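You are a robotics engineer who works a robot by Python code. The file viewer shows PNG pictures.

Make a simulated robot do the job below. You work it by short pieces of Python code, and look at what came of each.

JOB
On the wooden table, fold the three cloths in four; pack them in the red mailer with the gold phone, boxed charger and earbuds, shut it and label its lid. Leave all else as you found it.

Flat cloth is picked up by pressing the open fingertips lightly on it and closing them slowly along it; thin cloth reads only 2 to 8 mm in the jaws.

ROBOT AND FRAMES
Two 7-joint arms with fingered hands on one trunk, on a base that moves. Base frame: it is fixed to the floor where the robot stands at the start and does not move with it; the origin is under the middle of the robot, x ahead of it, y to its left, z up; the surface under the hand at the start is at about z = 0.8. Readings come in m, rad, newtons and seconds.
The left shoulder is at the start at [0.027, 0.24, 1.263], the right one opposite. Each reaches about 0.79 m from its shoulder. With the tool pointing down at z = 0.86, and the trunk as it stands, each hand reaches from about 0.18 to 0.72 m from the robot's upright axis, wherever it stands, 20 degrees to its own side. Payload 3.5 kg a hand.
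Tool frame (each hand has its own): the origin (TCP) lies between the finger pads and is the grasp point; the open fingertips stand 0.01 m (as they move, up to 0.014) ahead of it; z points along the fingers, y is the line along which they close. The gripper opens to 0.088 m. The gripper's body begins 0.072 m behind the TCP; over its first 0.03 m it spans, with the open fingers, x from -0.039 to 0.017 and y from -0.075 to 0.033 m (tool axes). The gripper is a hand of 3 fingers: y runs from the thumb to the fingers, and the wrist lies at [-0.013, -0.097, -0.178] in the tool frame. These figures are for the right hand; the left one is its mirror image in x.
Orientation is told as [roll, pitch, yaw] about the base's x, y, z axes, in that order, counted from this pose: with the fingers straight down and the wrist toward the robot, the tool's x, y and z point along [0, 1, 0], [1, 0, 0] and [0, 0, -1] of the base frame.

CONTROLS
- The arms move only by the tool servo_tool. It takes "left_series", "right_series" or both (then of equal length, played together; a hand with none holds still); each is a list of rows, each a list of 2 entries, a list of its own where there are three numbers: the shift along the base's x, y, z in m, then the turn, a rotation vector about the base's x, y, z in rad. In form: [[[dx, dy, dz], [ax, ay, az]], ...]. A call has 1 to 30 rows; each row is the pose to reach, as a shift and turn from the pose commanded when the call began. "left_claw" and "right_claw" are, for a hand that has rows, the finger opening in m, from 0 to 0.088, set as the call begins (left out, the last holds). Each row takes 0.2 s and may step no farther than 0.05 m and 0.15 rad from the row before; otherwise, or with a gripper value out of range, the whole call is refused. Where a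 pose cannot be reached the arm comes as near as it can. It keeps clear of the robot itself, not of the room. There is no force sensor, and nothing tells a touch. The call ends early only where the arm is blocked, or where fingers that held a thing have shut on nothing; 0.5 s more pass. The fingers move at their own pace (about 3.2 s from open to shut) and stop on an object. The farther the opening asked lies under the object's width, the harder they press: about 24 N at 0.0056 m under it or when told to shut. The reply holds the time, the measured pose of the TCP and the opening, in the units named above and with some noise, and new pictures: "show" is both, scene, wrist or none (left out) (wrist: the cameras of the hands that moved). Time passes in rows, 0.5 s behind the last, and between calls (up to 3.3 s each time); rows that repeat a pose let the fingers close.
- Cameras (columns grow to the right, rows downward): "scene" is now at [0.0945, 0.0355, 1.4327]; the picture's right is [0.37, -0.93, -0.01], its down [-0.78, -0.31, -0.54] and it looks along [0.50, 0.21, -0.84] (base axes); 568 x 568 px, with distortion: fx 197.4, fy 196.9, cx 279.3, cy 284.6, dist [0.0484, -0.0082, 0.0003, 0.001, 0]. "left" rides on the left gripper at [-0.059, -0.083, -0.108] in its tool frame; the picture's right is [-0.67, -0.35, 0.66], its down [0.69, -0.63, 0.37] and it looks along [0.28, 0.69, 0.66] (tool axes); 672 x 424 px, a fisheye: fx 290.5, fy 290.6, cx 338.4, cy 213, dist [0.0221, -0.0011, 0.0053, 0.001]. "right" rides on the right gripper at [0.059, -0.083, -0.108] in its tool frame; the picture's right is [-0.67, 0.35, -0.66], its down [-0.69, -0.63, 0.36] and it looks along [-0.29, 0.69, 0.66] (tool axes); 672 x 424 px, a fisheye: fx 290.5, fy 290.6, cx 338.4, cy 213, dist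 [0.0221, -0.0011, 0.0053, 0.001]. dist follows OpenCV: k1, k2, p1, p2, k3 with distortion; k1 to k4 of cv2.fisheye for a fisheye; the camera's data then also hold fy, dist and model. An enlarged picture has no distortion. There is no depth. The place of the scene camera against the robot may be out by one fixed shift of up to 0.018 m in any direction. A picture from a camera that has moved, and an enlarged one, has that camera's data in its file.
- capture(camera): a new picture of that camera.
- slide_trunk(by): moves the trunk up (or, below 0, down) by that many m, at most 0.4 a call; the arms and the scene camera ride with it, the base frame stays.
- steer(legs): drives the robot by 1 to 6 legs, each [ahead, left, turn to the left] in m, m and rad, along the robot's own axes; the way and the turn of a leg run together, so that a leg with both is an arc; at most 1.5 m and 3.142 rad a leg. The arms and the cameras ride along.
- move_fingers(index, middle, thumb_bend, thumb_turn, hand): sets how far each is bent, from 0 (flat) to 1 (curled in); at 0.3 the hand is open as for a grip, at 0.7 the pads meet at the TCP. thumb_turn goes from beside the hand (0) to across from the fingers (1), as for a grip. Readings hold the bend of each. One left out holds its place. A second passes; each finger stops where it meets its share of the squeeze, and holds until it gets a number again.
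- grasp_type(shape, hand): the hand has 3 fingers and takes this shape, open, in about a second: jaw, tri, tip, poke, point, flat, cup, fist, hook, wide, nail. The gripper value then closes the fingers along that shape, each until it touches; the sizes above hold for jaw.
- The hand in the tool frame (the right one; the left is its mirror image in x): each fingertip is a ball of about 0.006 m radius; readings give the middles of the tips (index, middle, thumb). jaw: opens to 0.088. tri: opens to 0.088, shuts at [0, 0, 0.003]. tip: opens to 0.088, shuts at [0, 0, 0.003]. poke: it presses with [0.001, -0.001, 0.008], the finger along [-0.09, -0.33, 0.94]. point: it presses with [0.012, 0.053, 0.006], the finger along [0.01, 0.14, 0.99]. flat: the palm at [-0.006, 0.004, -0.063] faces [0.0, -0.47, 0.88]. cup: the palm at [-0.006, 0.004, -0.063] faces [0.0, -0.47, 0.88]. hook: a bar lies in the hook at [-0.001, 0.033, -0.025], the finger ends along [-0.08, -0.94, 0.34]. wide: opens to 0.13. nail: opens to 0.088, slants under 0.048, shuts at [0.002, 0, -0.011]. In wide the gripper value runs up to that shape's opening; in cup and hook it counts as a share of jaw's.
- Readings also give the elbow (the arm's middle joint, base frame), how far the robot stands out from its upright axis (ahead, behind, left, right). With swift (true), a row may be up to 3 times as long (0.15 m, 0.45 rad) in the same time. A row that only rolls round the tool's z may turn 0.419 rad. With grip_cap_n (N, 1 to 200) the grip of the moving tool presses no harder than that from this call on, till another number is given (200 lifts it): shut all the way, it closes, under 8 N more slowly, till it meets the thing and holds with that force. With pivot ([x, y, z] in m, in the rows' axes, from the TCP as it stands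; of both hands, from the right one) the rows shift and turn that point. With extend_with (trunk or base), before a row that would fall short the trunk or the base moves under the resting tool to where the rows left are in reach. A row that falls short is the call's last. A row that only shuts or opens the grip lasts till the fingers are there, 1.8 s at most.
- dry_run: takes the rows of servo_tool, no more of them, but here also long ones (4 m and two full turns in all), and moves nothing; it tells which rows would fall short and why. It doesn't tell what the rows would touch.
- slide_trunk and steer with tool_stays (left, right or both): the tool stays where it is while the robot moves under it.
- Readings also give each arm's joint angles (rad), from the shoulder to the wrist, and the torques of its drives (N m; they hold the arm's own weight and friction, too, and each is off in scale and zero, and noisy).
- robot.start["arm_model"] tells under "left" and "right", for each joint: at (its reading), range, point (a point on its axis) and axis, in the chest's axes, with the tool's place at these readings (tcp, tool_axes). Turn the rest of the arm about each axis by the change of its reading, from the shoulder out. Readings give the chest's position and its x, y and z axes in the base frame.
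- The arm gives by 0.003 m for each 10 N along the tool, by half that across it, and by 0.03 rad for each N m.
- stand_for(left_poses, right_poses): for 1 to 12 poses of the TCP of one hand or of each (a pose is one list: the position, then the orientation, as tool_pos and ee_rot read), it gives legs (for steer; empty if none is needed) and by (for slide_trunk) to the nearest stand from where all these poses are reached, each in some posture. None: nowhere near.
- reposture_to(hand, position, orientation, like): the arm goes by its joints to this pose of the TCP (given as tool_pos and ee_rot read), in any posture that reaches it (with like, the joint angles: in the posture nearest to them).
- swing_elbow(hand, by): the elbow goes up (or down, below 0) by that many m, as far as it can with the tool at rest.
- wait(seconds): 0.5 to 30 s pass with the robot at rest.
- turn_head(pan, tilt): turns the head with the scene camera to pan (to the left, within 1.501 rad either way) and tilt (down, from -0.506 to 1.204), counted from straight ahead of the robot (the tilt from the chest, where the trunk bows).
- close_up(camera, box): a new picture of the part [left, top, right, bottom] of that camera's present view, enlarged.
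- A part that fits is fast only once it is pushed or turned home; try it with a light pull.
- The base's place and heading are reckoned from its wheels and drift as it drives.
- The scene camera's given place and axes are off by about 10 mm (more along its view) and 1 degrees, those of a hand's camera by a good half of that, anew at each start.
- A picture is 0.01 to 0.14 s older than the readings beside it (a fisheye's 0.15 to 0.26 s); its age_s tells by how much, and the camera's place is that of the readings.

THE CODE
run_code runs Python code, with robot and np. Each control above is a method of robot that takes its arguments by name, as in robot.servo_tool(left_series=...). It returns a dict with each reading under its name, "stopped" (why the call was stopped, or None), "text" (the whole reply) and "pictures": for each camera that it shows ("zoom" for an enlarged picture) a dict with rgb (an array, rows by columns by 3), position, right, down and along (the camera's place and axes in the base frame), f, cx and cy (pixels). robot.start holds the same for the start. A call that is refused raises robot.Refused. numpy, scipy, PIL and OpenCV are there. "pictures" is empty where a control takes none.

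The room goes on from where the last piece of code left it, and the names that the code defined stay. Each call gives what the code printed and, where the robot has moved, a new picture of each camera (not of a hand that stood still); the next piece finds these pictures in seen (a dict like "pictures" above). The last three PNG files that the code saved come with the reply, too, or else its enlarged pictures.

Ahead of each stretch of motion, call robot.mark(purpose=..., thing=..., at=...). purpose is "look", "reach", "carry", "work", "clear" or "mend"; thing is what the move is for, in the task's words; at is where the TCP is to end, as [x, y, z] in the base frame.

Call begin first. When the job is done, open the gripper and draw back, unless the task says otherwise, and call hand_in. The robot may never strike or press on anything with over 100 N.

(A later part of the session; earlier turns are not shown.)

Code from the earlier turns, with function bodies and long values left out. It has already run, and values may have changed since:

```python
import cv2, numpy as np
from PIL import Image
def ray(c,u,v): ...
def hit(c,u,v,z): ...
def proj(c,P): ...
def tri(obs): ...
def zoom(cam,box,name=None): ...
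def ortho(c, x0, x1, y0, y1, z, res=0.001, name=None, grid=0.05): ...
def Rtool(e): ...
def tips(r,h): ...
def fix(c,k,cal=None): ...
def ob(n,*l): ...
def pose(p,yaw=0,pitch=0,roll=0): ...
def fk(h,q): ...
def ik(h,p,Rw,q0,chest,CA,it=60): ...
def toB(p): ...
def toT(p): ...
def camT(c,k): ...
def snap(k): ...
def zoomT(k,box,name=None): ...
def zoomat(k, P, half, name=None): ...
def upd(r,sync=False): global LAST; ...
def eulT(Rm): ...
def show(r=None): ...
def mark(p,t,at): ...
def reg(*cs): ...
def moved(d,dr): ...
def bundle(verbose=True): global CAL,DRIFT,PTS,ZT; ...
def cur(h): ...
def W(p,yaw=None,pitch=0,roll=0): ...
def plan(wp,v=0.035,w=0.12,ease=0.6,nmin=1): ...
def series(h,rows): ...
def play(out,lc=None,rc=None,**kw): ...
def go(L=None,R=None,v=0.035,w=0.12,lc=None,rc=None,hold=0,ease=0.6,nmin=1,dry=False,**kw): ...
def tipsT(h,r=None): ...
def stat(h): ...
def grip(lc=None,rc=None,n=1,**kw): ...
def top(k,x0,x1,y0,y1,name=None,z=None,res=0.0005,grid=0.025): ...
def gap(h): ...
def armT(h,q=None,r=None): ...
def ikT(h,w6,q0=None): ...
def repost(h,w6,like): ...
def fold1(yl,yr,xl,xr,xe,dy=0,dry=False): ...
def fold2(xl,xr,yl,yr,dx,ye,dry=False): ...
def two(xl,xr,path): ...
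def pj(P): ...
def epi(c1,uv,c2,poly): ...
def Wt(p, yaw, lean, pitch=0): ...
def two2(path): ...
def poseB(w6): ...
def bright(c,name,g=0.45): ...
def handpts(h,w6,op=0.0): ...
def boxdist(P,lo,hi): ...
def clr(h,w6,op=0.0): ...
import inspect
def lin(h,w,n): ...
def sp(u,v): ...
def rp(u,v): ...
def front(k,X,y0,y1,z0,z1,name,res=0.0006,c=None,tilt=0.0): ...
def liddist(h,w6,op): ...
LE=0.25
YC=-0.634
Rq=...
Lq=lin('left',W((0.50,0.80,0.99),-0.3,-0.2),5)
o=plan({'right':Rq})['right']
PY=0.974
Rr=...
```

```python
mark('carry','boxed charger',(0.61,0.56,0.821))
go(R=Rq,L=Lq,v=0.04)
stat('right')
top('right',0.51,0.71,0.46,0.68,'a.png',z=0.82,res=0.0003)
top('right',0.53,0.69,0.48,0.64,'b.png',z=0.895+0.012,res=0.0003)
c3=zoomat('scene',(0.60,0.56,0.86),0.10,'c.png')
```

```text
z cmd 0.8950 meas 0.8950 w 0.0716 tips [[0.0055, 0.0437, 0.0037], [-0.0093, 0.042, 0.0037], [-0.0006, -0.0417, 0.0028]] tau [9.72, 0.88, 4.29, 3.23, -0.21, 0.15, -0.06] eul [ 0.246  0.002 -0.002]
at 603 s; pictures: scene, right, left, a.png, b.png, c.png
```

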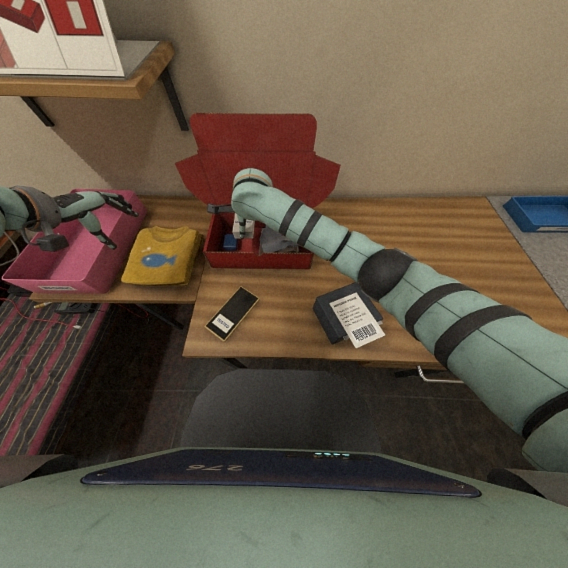

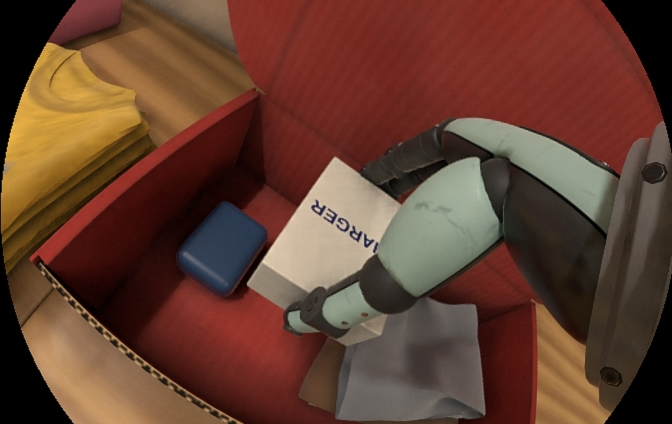

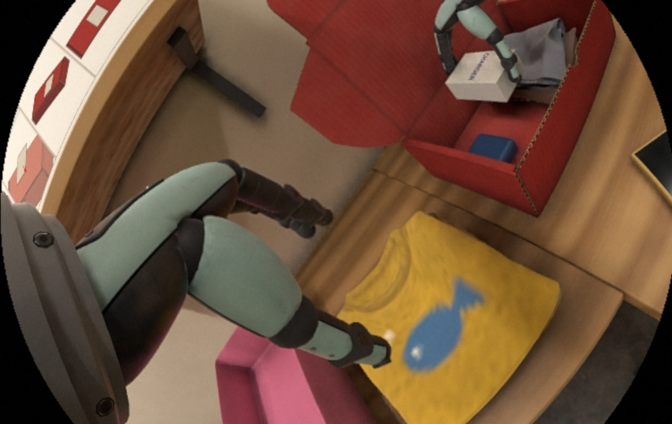

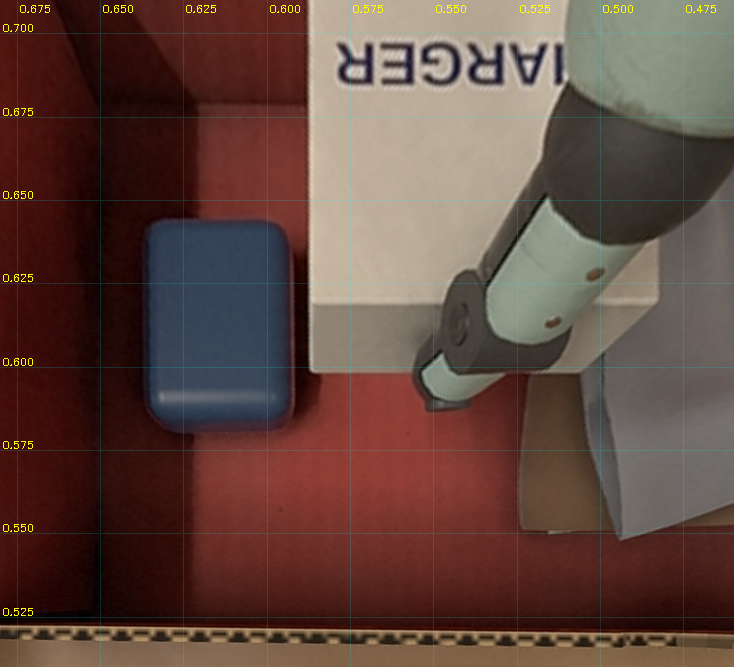

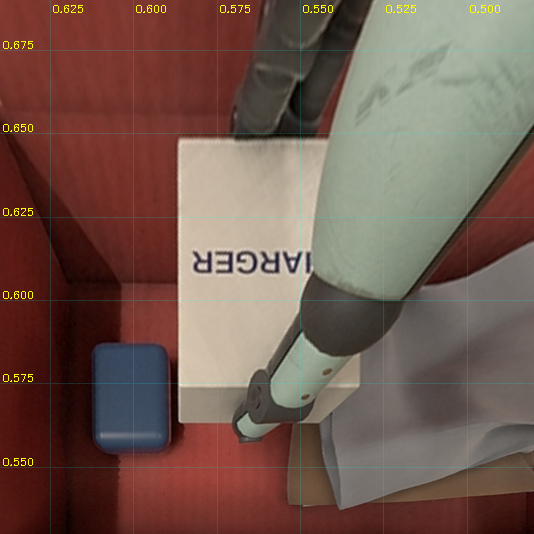

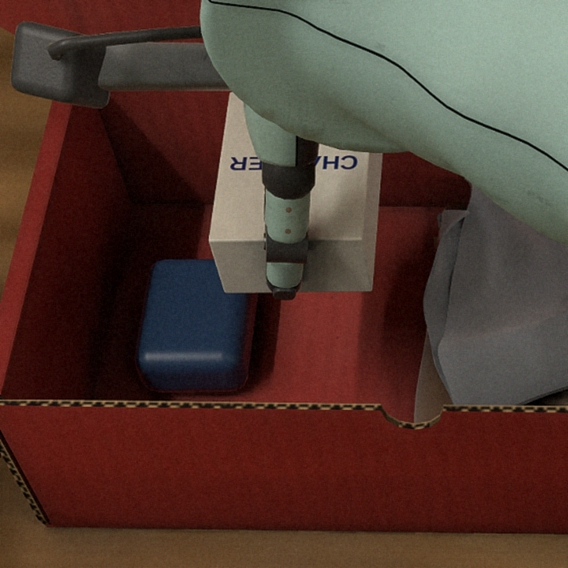

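```python
go(R=[Wt((0.61,0.559,0.85),0,LE,0),Wt((0.61,0.559,0.8205),0,LE,0)],v=0.025)
stat('right')
mark('clear','boxed charger',(0.60,0.56,0.93))
grip(rc=0.088)
go(R=[Wt((0.61,0.559,0.87),0,LE,0),Wt((0.60,0.56,0.92),0.05,LE*0.8,0)],v=0.035)
top('right',0.51,0.71,0.37,0.68,'a.png',z=0.83,res=0.0004)
top('scene',0.27,0.48,0.48,0.69,'b.png',z=0.809,res=0.0003)
print(LAST['right_elbow'])
```

```text
z cmd 0.8205 meas 0.8208 w 0.072 tips [[0.0055, 0.0437, 0.0037], [-0.0093, 0.042, 0.0037], [-0.0006, -0.0417, 0.0028]] tau [9.75, 0.58, 4.13, 3.39, -0.17, 0.17, -0.07] eul [ 0.246  0.002 -0.002]
[0.407, -0.02, 1.039]
at 607 s; pictures: scene, right, a.png, b.png
```

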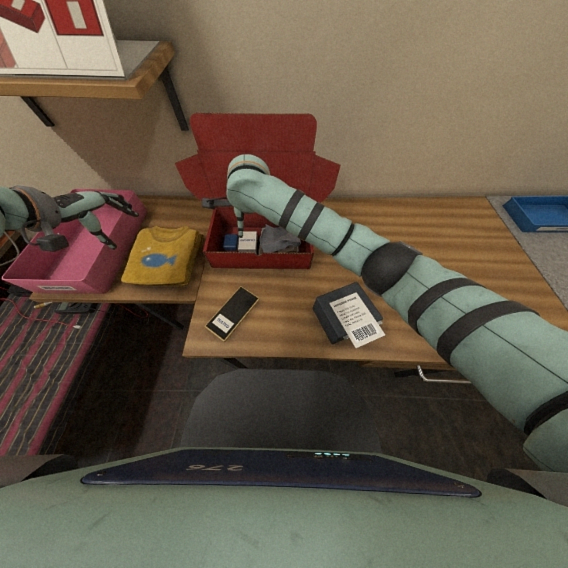

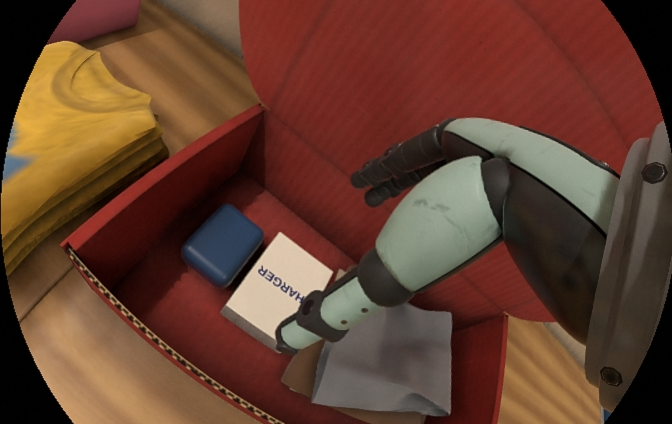

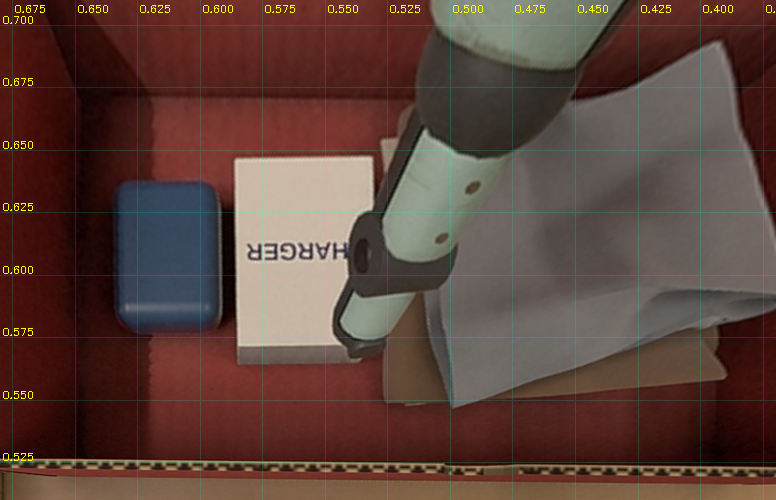

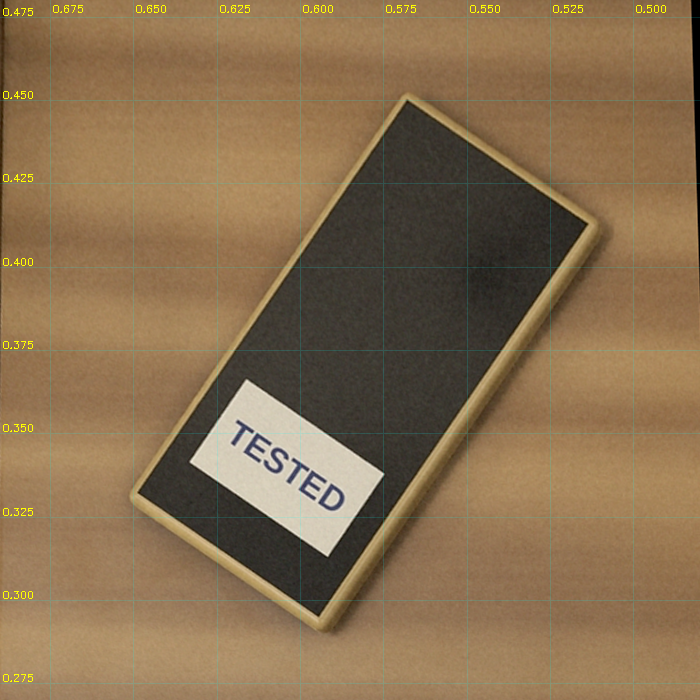

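```python
PY=0.969; PC=np.array([0.3726,0.5812])
Rr=[Wt((0.53,0.565,0.935),0.3,0.1,0),Wt((0.42,0.578,0.905),0.8,0,-0.02),Wt((*PC,0.84),PY,0,-0.03)]
t=go(R=Rr+[Wt((*PC,0.81),PY,0,-0.03)],dry=True)
q,e=ikT('right',Wt((*PC,0.81),PY,0,-0.03),np.array(LAST['right_joint angles'])); print(np.round(q,2),e,np.round(armT('right',q)[3],3),np.round(armT('right',q)[5],3))
if 'every row' in t:
    mark('reach','gold phone',(*PC,0.81))
    go(R=Rr,v=0.04,w=0.13)
    stat('right'); print(toT(LAST['right_elbow']),tipsT('right'))
    top('right',0.27,0.48,0.48,0.69,'a.png',z=0.809,res=0.0003)
```

```text
12 rows: every row is in reach
right fingertips at the last pose, as now bent (base frame): [[0.41, 0.344, 0.81], [0.421, 0.336, 0.809], [0.366, 0.254, 0.808]]
[ 0.89  0.22 -1.24  1.81  0.79 -1.38  1.06] 0.0001459185130576745 [0.307 0.204 0.962] [0.325 0.49  0.985]
z cmd 0.8400 meas 0.8402 w 0.0864 tips [[0.0049, 0.0502, 0.0016], [-0.01, 0.0493, 0.0024], [0.0002, -0.0502, 0.0015]] tau [7.25, -1.13, 5.06, 2.65, -0.08, 0.18, -0.07] eul [ 0.    -0.028  0.967]
[0.3195 0.2037 0.976 ] [[0.3966 0.625  0.84  ]
 [0.4084 0.6158 0.8392]
 [0.3435 0.5397 0.8373]]
at 610 s; pictures: scene, right, a.png
```

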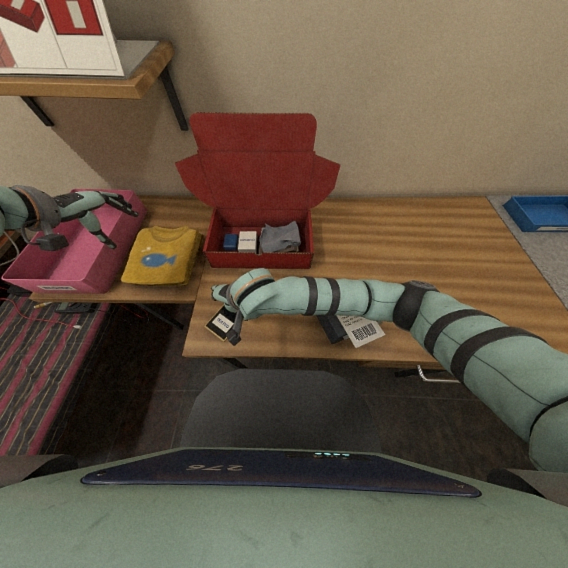

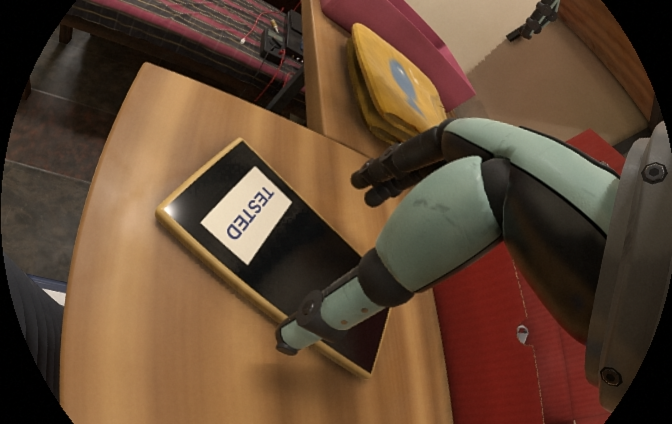

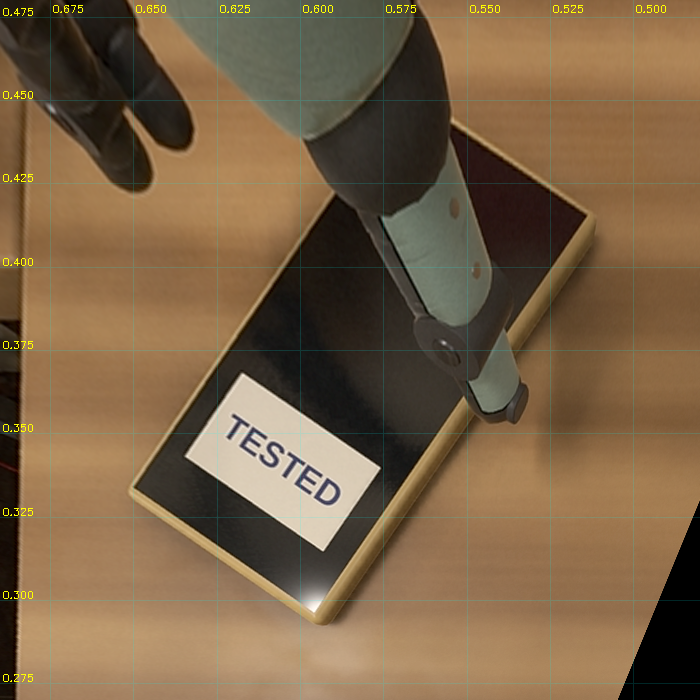

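```python
r=upd(robot.swing_elbow(hand='right',by=0.045)); print(r['stopped'],toT(r['right_elbow']))
PC=np.array([0.3735,0.582])
go(R=[Wt((*PC,0.8095),PY,0,-0.015)],v=0.02)
stat('right'); print(toT(LAST['right_elbow']),tipsT('right'))
grip(rc=0.0,n=1,grip_cap_n=18); stat('right'); print(gap('right'),tipsT('right'))
c=zoomat('right',(*PC,0.805),0.06,'a.png')
```

```text
None [0.3494 0.2018 1.016 ]
z cmd 0.8095 meas 0.8104 w 0.0864 tips [[0.0049, 0.0502, 0.0016], [-0.01, 0.0493, 0.0024], [0.0002, -0.0502, 0.0015]] tau [7.37, 0.18, 5.31, 2.38, -0.23, 0.17, -0.06] eul [ 0.005 -0.014  0.967]
[0.3407 0.2047 1.003 ] [[0.3973 0.626  0.8095]
 [0.4091 0.6169 0.8086]
 [0.3442 0.5407 0.8082]]
z cmd 0.8095 meas 0.8101 w 0.0696 tips [[0.005, 0.0363, 0.0043], [-0.0095, 0.0374, 0.0032], [0.0003, -0.042, 0.0032]] tau [6.93, -0.18, 4.93, 1.99, -0.16, 0.18, -0.11] eul [ 0.005 -0.016  0.967]
0.0788 [[0.3891 0.6146 0.8064]
 [0.4017 0.6073 0.8075]
 [0.3485 0.5475 0.8062]]
at 613 s; pictures: scene, right, a.png
```

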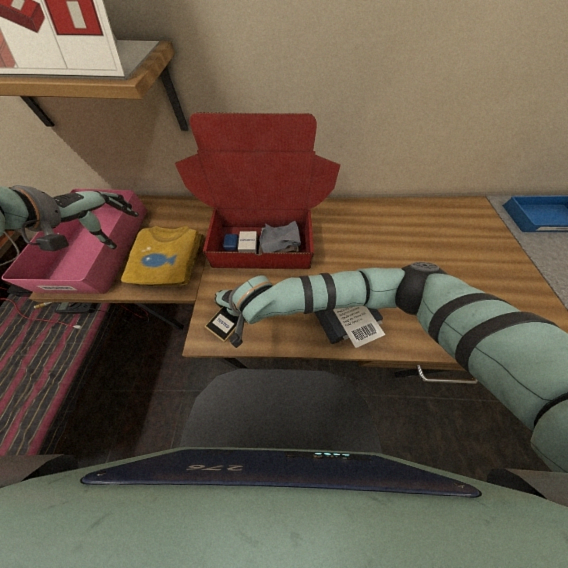

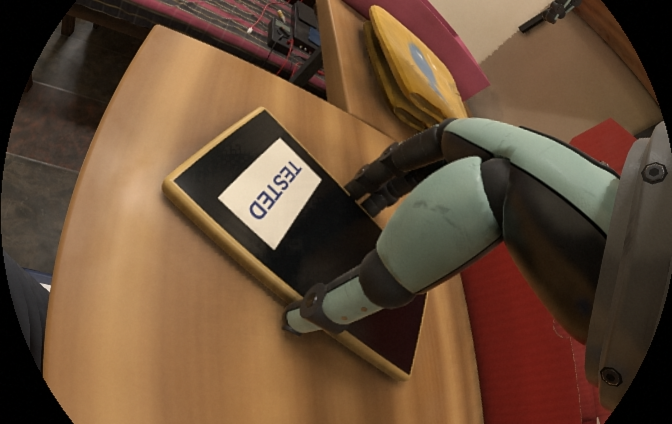

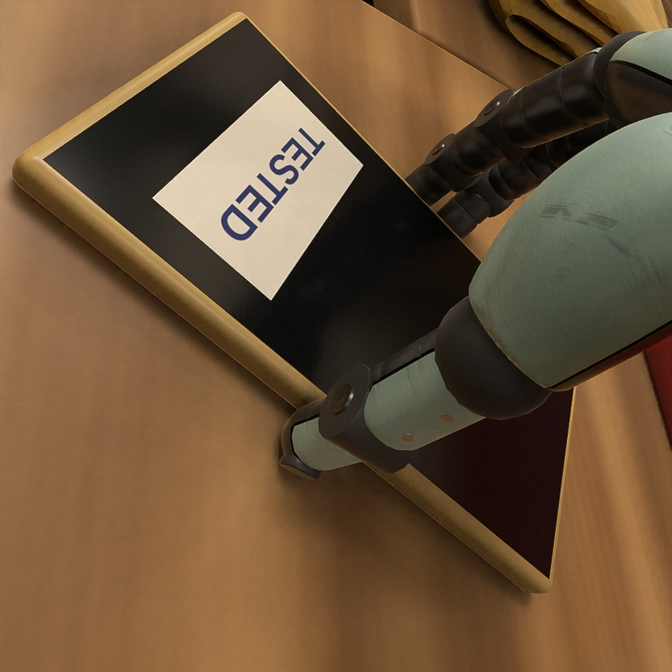

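```python
mark('carry','gold phone',(0.612,0.46,0.85))
go(R=[Wt((*PC,0.826),PY,0,-0.015)],v=0.008)
stat('right'); print(gap('right'))
c=zoomat('right',(*PC,0.8215),0.06,'a.png')
c2=zoomat('left',(*PC,0.82),0.08,'b.png')
```

```text
z cmd 0.8260 meas 0.8264 w 0.0692 tips [[0.005, 0.0363, 0.0043], [-0.0103, 0.0369, 0.0031], [0.0014, -0.0421, 0.0035]] tau [8.08, -0.76, 5.93, 2.57, -0.24, 0.18, -0.07] eul [ 0.005 -0.016  0.967]
0.0787
at 614 s; pictures: scene, right, a.png, b.png
```

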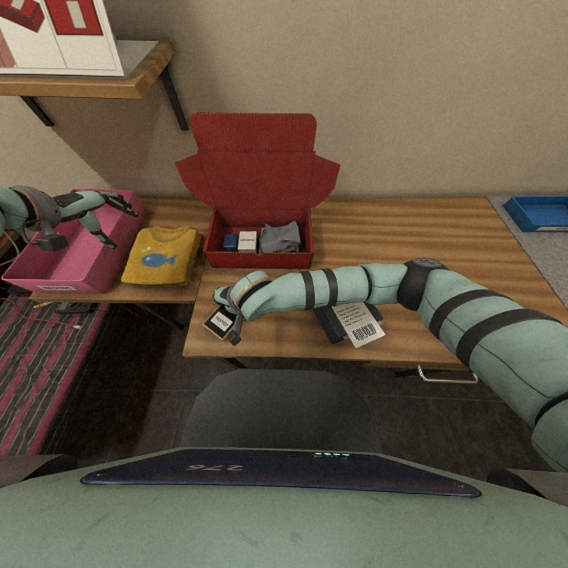

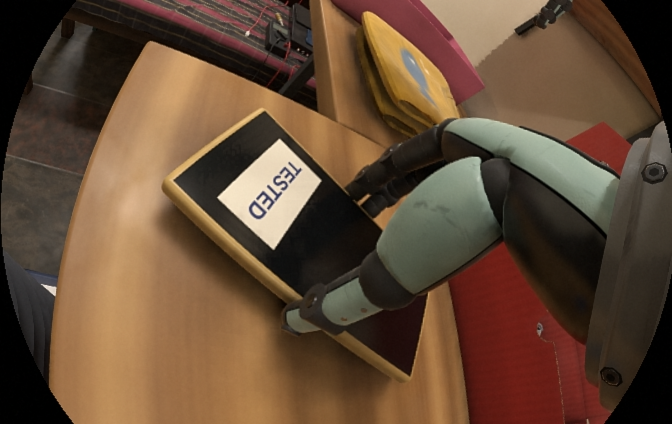

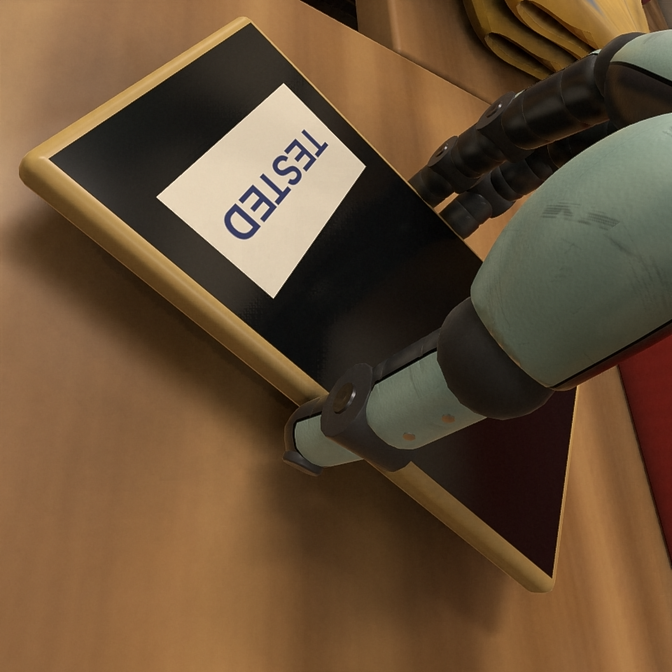

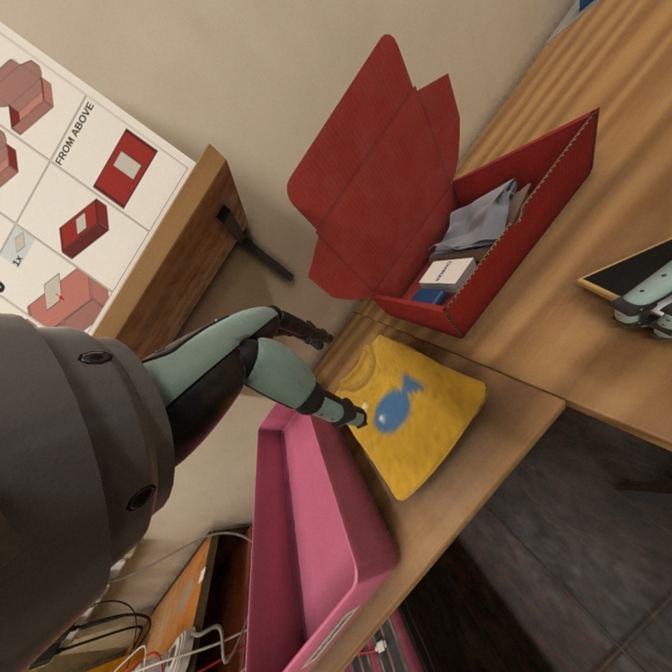

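```python
Rr=[Wt((0.385,0.575,0.875),0.9,0,-0.015),Wt((0.45,0.54,0.92),0.55,0,-0.015),Wt((0.56,0.48,0.925),0.12,0,-0.015),Wt((0.613,0.462,0.892),0,0,-0.015)]
t=go(R=Rr+[Wt((0.614,0.462,0.84),0,0,-0.015)],dry=True); print(clr('right',Wt((0.614,0.462,0.84),0,0,-0.015),0.085))
if 'every row' in t:
    go(R=Rr,v=0.028,w=0.09)
    stat('right'); print(gap('right'))
    top('right',0.51,0.71,0.33,0.62,'a.png',z=0.892-0.001,res=0.0004)
    top('scene',0.49,0.72,0.33,0.70,'b.png',z=0.887,res=0.0005)
```

```text
14 rows: every row is in reach
right fingertips at the last pose, as now bent (base frame): [[0.678, 0.211, 0.837], [0.68, 0.196, 0.838], [0.6, 0.2, 0.837]]
{'front': 0.031, 'back': 0.011, 'right': 0.057, 'left': 0.128}
z cmd 0.8920 meas 0.8920 w 0.069 tips [[0.005, 0.0363, 0.0043], [-0.0103, 0.0369, 0.0031], [0.0005, -0.0419, 0.004]] tau [10.3, 3.08, 5.74, 2.07, -0.48, 0.05, -0.02] eul [-0.003 -0.01   0.003]
0.0785
at 617 s; pictures: scene, right, a.png, b.png
```

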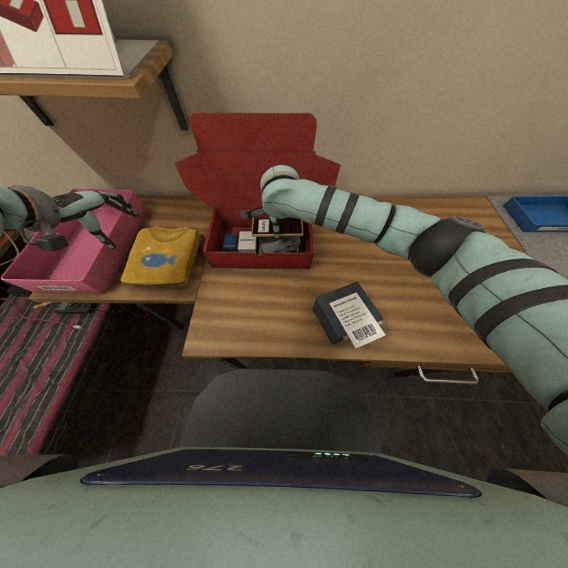

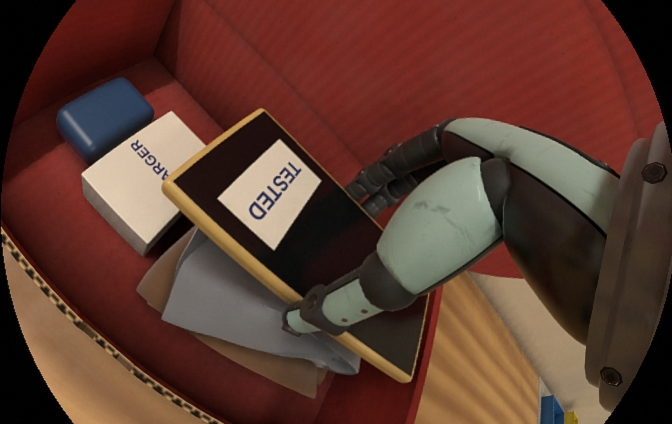

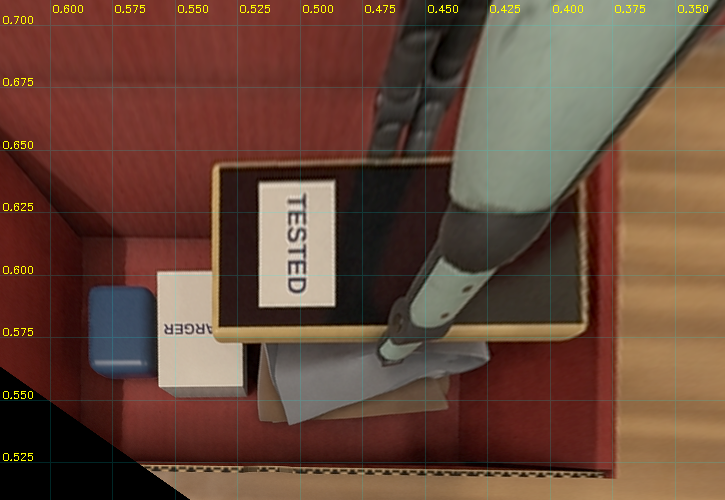

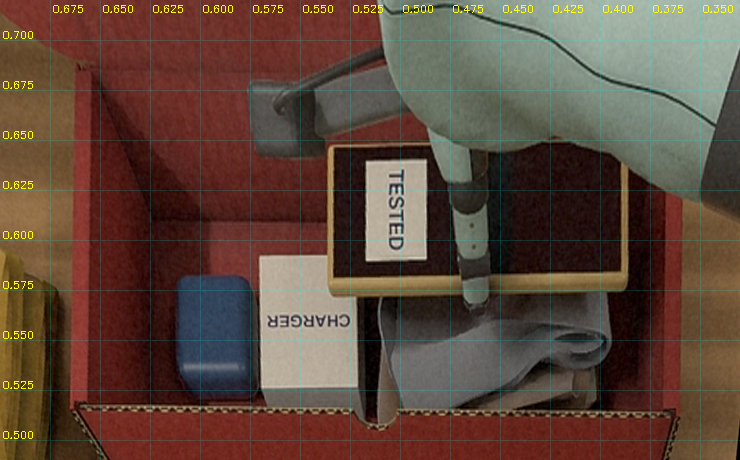

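```python
go(R=[Wt((0.613,0.467,0.862),0,0,-0.015),Wt((0.613,0.467,0.843),0,0,-0.015)],v=[0.02,0.01])
stat('right'); print(gap('right'))
c=zoomat('right',(0.613,0.467,0.838),0.065,'a.png')
top('scene',0.49,0.72,0.33,0.70,'b.png',z=0.84,res=0.0005)
```

```text
z cmd 0.8430 meas 0.8436 w 0.068 tips [[0.005, 0.0363, 0.0043], [-0.0103, 0.0369, 0.0031], [0.0005, -0.0419, 0.004]] tau [10.38, 2.32, 5.53, 1.79, -0.32, -0.01, -0.07] eul [-0.002 -0.012  0.003]
0.0785
at 618 s; pictures: scene, right, a.png, b.png
```

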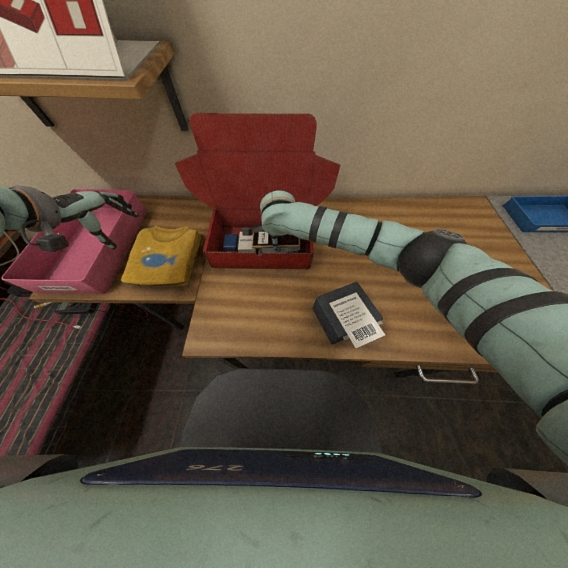

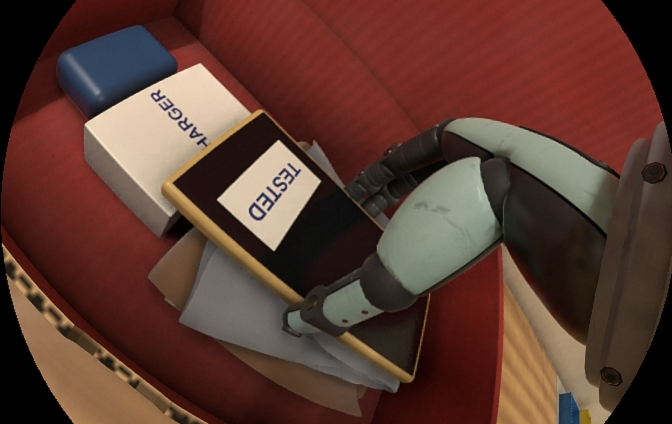

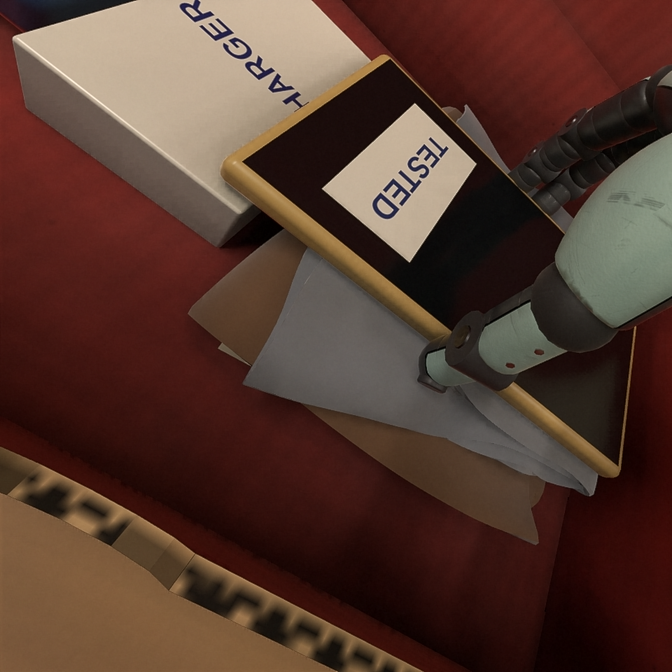

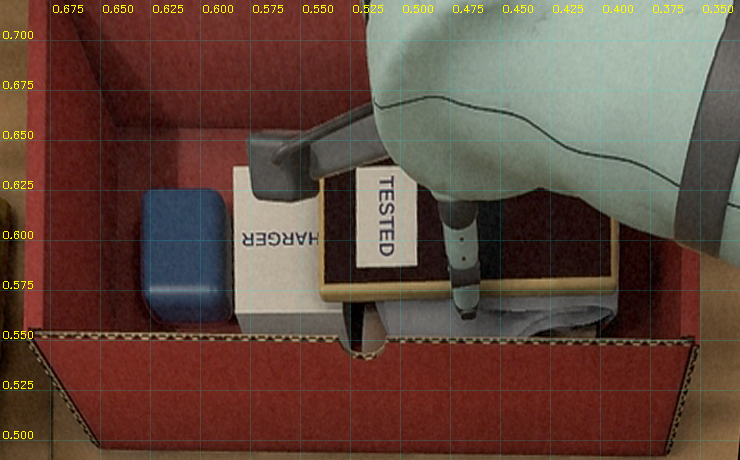

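```python
mark('clear','gold phone',(0.58,0.42,0.95))
grip(rc=0.084)
go(R=[W((0.613,0.467,0.885),0,-0.015),W((0.585,0.43,0.95),0,-0.1)],v=0.035)
top('right',0.51,0.71,0.35,0.68,'a.png',z=0.835,res=0.0004)
c2=zoomat('left',(0.60,0.50,0.85),0.12,'b.png')
# the sheet, from the left hand camera
cl=snap('left'); cs=zoomT('scene',[0,0,200,140],'c.png')
```

```text
at 621 s; pictures: scene, right, a.png, b.png, c.png
```

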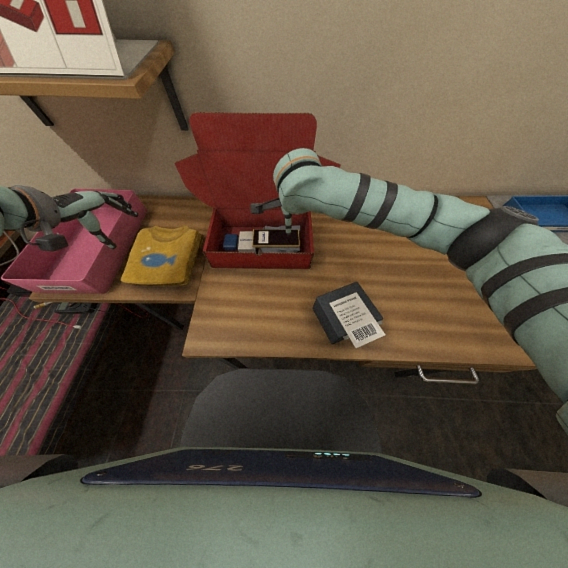

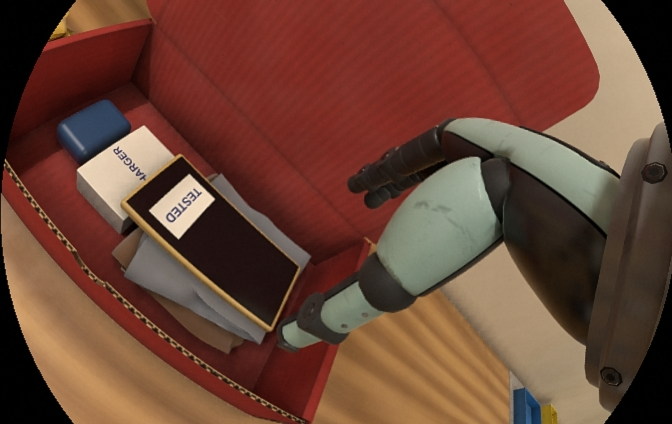

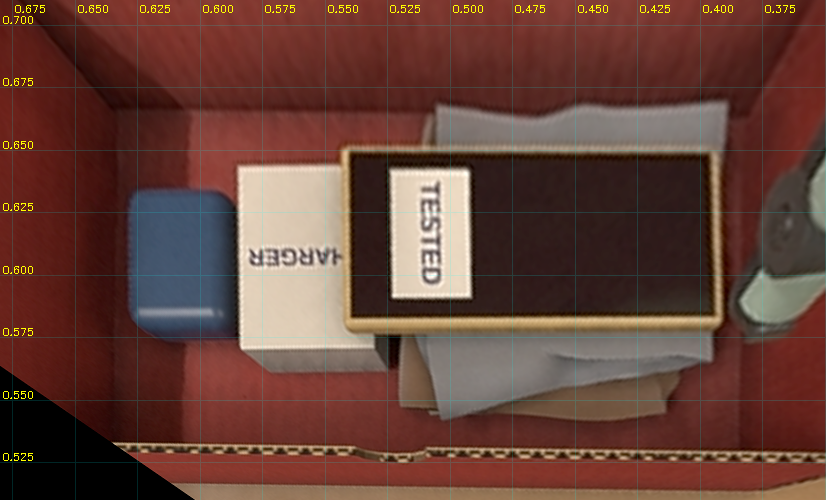

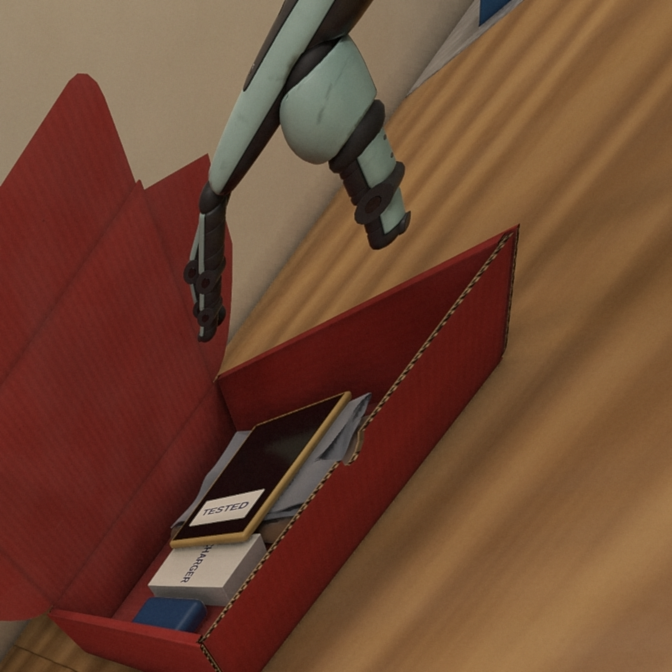

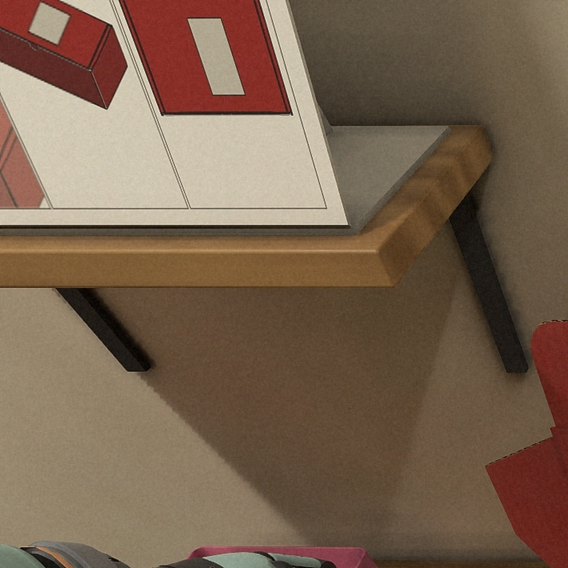

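```python
cl=zoomT('left',[0,0,330,330],'a.png')
cl2=zoomT('left',[0,0,200,220],'b.png')
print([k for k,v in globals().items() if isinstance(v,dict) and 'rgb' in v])
print(robot.start['arm_model']['right'] if 0 else [(j['range']) for j in robot.start['arm_model']['right']['joints']] if 'joints' in robot.start['arm_model']['right'] else robot.start['arm_model']['right'].keys())
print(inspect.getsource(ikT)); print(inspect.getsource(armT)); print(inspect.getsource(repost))
```

```text
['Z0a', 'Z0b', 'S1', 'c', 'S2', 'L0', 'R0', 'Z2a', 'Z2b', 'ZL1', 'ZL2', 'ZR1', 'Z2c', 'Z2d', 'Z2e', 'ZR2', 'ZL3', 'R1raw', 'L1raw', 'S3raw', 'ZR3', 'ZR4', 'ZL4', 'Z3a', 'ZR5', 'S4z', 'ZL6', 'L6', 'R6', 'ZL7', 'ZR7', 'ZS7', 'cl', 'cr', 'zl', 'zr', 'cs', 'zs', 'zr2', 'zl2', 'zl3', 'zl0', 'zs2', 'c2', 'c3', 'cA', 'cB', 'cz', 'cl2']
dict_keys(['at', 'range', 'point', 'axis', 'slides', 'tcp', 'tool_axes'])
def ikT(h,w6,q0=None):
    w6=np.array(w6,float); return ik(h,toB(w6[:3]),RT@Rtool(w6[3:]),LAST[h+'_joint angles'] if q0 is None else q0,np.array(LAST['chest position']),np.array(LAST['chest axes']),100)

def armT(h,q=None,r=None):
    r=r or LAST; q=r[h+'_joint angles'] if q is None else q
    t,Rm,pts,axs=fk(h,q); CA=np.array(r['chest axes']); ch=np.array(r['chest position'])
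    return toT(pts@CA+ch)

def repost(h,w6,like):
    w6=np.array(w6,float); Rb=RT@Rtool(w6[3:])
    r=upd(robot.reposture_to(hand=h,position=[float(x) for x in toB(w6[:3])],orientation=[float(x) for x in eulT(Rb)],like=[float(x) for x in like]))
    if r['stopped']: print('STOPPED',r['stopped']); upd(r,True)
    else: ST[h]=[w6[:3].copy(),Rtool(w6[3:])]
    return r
at 621 s; pictures: a.png, b.png
```

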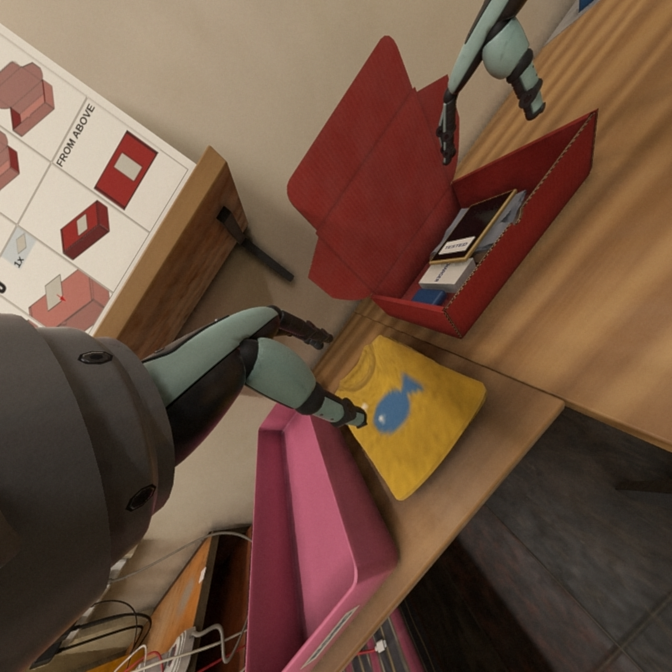

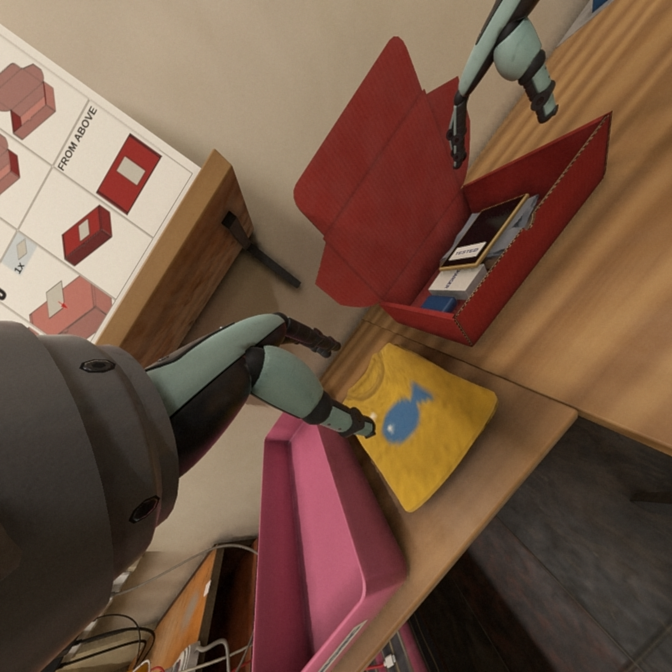

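```python
print('shelf corner bottom',tri([(cs,393,287),(cl,226,160)]),'top',tri([(cs,378,250),(cl,210,146)]))
names=['Z0a','Z0b','Z2a','Z2b','Z2c','Z2d','Z2e','Z3a','S4z']
ims=[cv2.resize(globals()[n]['rgb'],(330,330)) for n in names]
Image.fromarray(np.vstack([np.hstack(ims[i:i+3]) for i in (0,3,6)])).save('a.png')
print(robot.start['arm_model']['right']['range'],robot.start['arm_model']['left']['range'])
print(LAST['right_joint angles'],LAST['left_joint angles'])
```

```text
shelf corner bottom (array([0.6303, 0.6935, 1.1627]), [1.1832749909739498e-05, 1.1832749909804259e-05]) top (array([0.6336, 0.6938, 1.1783]), [0.0001494999359384507, 0.00014949993593847273])
[[-1.15192, 2.96706], [-0.40143, 2.56563], [-2.56563, 2.56563], [0.03491, 2.51327], [-2.86234, 2.86234], [-2.86234, 2.86234], [-3.00197, 3.00197]] [[-1.15192, 2.96706], [-0.40143, 2.56563], [-2.56563, 2.56563], [0.03491, 2.51327], [-2.86234, 2.86234], [-2.86234, 2.86234], [-3.00197, 3.00197]]
[1.264, 0.52, -1.054, 1.712, 1.122, -1.852, 1.888] [0.099, 1.524, -0.028, 2.143, 1.391, -0.897, 0.705]
at 621 s; pictures: a.png
```

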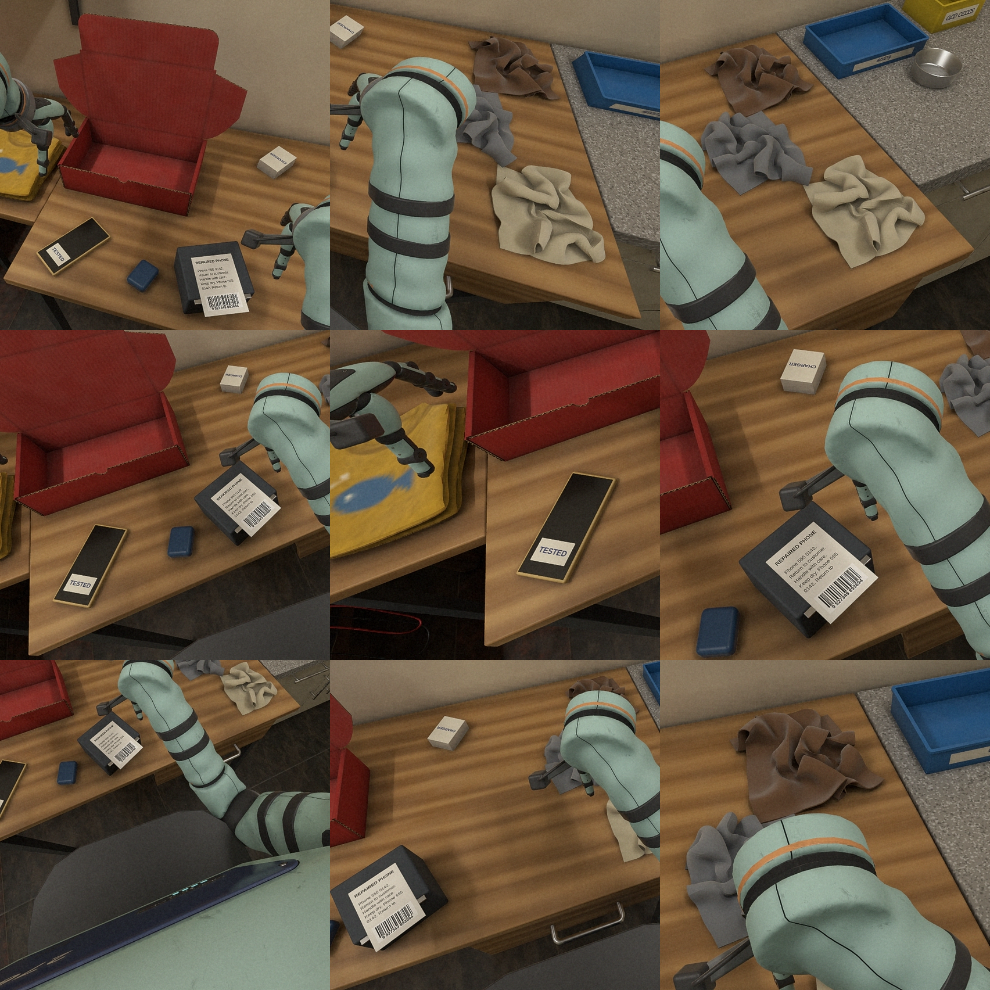

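```python
def axes(w6): return Rtool(np.array(w6[3:],float))
def tcp_for(F,w6o,loc):
    # TCP pose so that the tool-frame point loc lies at F
    Rm=Rtool(np.array(w6o,float)); return [*(np.array(F)-Rm@np.array(loc)),*w6o]
FT=np.array([-0.002,0.0495,0.0025])
def flap_pose(phi,p,C=(0.695,1.049),Y=0.50,gapy=0.0,a=0.018,r=0.053):
    o=[0,p,0]; Rm=Rtool(np.array(o,float)); y,z=Rm[:,1],Rm[:,2]
    e=np.array([-np.sin(phi),0,np.cos(phi)]); n=np.array([np.cos(phi),0,np.sin(phi)]); C3=np.array([C[0],Y,C[1]])
    if phi<-p: F=C3+0.0725*e+a*z+(0.007+gapy)*y
    else: F=C3+r*e+(0.0078+gapy)*n
    return tcp_for(F,o,FT)
D=np.radians
app=[W((0.595,0.47,1.04),0,-0.75),W((0.645,0.50,1.098),0,-1.17),flap_pose(D(3),-1.2,gapy=0.009)]
arc=[flap_pose(D(f),p) for f,p in [(5,-1.2),(20,-1.2),(40,-1.2),(60,-1.2),(80,-1.17),(100,-1.1),(115,-1.05),(130,-1.0)]]
for w in app+arc:
    q,e=ikT('right',w); A=armT('right',q); print(np.round(w,3),'elbow',np.round(A[3],3),'wrist',np.round(A[5],3),round(e,4))
t=go(R=app+arc,dry=True)
```

```text
[ 0.595  0.47   1.04   0.    -0.75   0.   ] elbow [0.383 0.171 1.091] wrist [0.403 0.457 1.104] 0.0
[ 0.645  0.5    1.098  0.    -1.17   0.   ] elbow [0.392 0.206 1.109] wrist [0.443 0.487 1.078] 0.0002
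[ 0.694  0.502  1.085  0.    -1.2    0.   ] elbow [0.39  0.225 1.105] wrist [0.493 0.489 1.059] 0.0001
[ 0.688  0.502  1.076  0.    -1.2    0.   ] elbow [0.389 0.224 1.099] wrist [0.487 0.489 1.05 ] 0.0001
[ 0.669  0.502  1.072  0.    -1.2    0.   ] elbow [0.388 0.218 1.095] wrist [0.468 0.489 1.046] 0.0
[ 0.647  0.502  1.059  0.    -1.2    0.   ] elbow [0.384 0.213 1.084] wrist [0.447 0.489 1.034] 0.0
[ 0.631  0.502  1.04   0.    -1.2    0.   ] elbow [0.379 0.212 1.071] wrist [0.43  0.489 1.014] 0.0
[ 0.623  0.502  1.021  0.    -1.17   0.   ] elbow [0.375 0.212 1.061] wrist [0.421 0.489 1.002] 0.0
[ 0.617  0.502  1.004  0.    -1.1    0.   ] elbow [0.373 0.211 1.055] wrist [0.414 0.489 0.999] 0.0
[ 0.617  0.502  0.992  0.    -1.05   0.   ] elbow [0.371 0.211 1.052] wrist [0.414 0.489 0.996] 0.0
[ 0.621  0.502  0.981  0.    -1.     0.   ] elbow [0.371 0.211 1.05 ] wrist [0.418 0.489 0.995] 0.0003
19 rows: every row is in reach
right fingertips at the last pose, as now bent (base frame): [[0.671, 0.251, 1.018], [0.674, 0.236, 1.019], [0.619, 0.241, 0.939]]
at 621 s; pictures: scene
```

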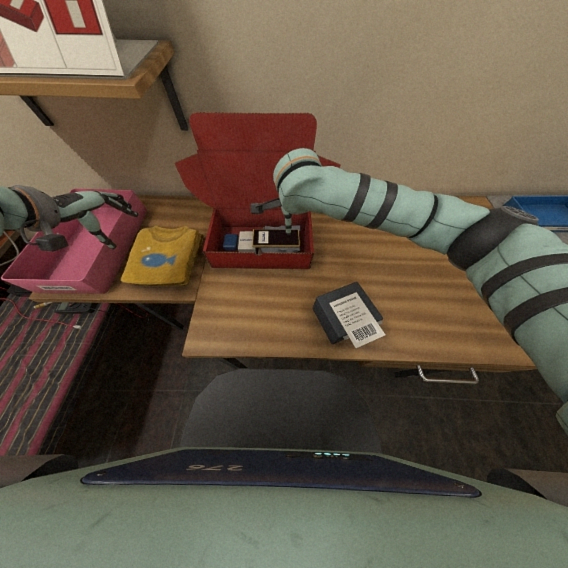

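```python
mark('reach','red mailer',app[-1][:3])
go(R=app,rc=0.088,v=[0.04,0.035,0.02],w=0.13)
stat('right'); print(tipsT('right'))
def side(k,Y,x0,x1,z0,z1,name,res=0.0005,c=None):
    c=c or snap(k)
    xs=np.arange(x1,x0,-res); zs=np.arange(z1,z0,-res); Xg,Zg=np.meshgrid(xs,zs)
    Pts=np.stack([Xg,np.full_like(Xg,Y),Zg],-1).reshape(-1,3)
    q=proj(c,Pts).reshape(len(zs),len(xs),2).astype(np.float32)
    im=cv2.remap(c['rgb'],q[...,0],q[...,1],cv2.INTER_CUBIC); im=(255*(im/255.)**0.7).astype(np.uint8); ov=im.copy()
    G=0.025
    for z in np.arange(np.ceil(z0/G)*G,z1,G): v=int((z1-z)/res); cv2.line(ov,(0,v),(im.shape[1],v),(0,255,255),1)
    for x in np.arange(np.ceil(x0/G)*G,x1,G): u=int((x1-x)/res); cv2.line(ov,(u,0),(u,im.shape[0]),(0,255,255),1)
    im=cv2.addWeighted(im,0.85,ov,0.15,0)
    for z in np.arange(np.ceil(z0/G)*G,z1,G): cv2.putText(im,'%.3f'%z,(2,int((z1-z)/res)-2),0,0.35,(255,255,0),1)
    for x in np.arange(np.ceil(x0/G)*G,x1,G): cv2.putText(im,'%.3f'%x,(int((x1-x)/res)+2,12),0,0.35,(255,255,0),1)
    Image.fromarray(im).save(name); return c
c=zoomat('right',(0.695,0.50,1.10),0.04,'a.png')
side('left',0.65,0.48,0.78,0.80,1.16,'b.png')
c3=zoomat('scene',(0.68,0.50,1.08),0.09,'c.png')
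```

```text
z cmd 1.0846 meas 1.0849 w 0.0872 tips [[0.0044, 0.0494, 0.002], [-0.0098, 0.0505, 0.004], [-0.0001, -0.0502, 0.0005]] tau [9.82, 3.45, 5.68, 0.48, -0.4, -0.25, -0.12] eul [-0.002 -1.196  0.001]
[[0.7137 0.5068 1.1301]
 [0.716  0.4926 1.1304]
 [0.6759 0.5023 1.038 ]]
at 625 s; pictures: scene, right, a.png, b.png, c.png
```

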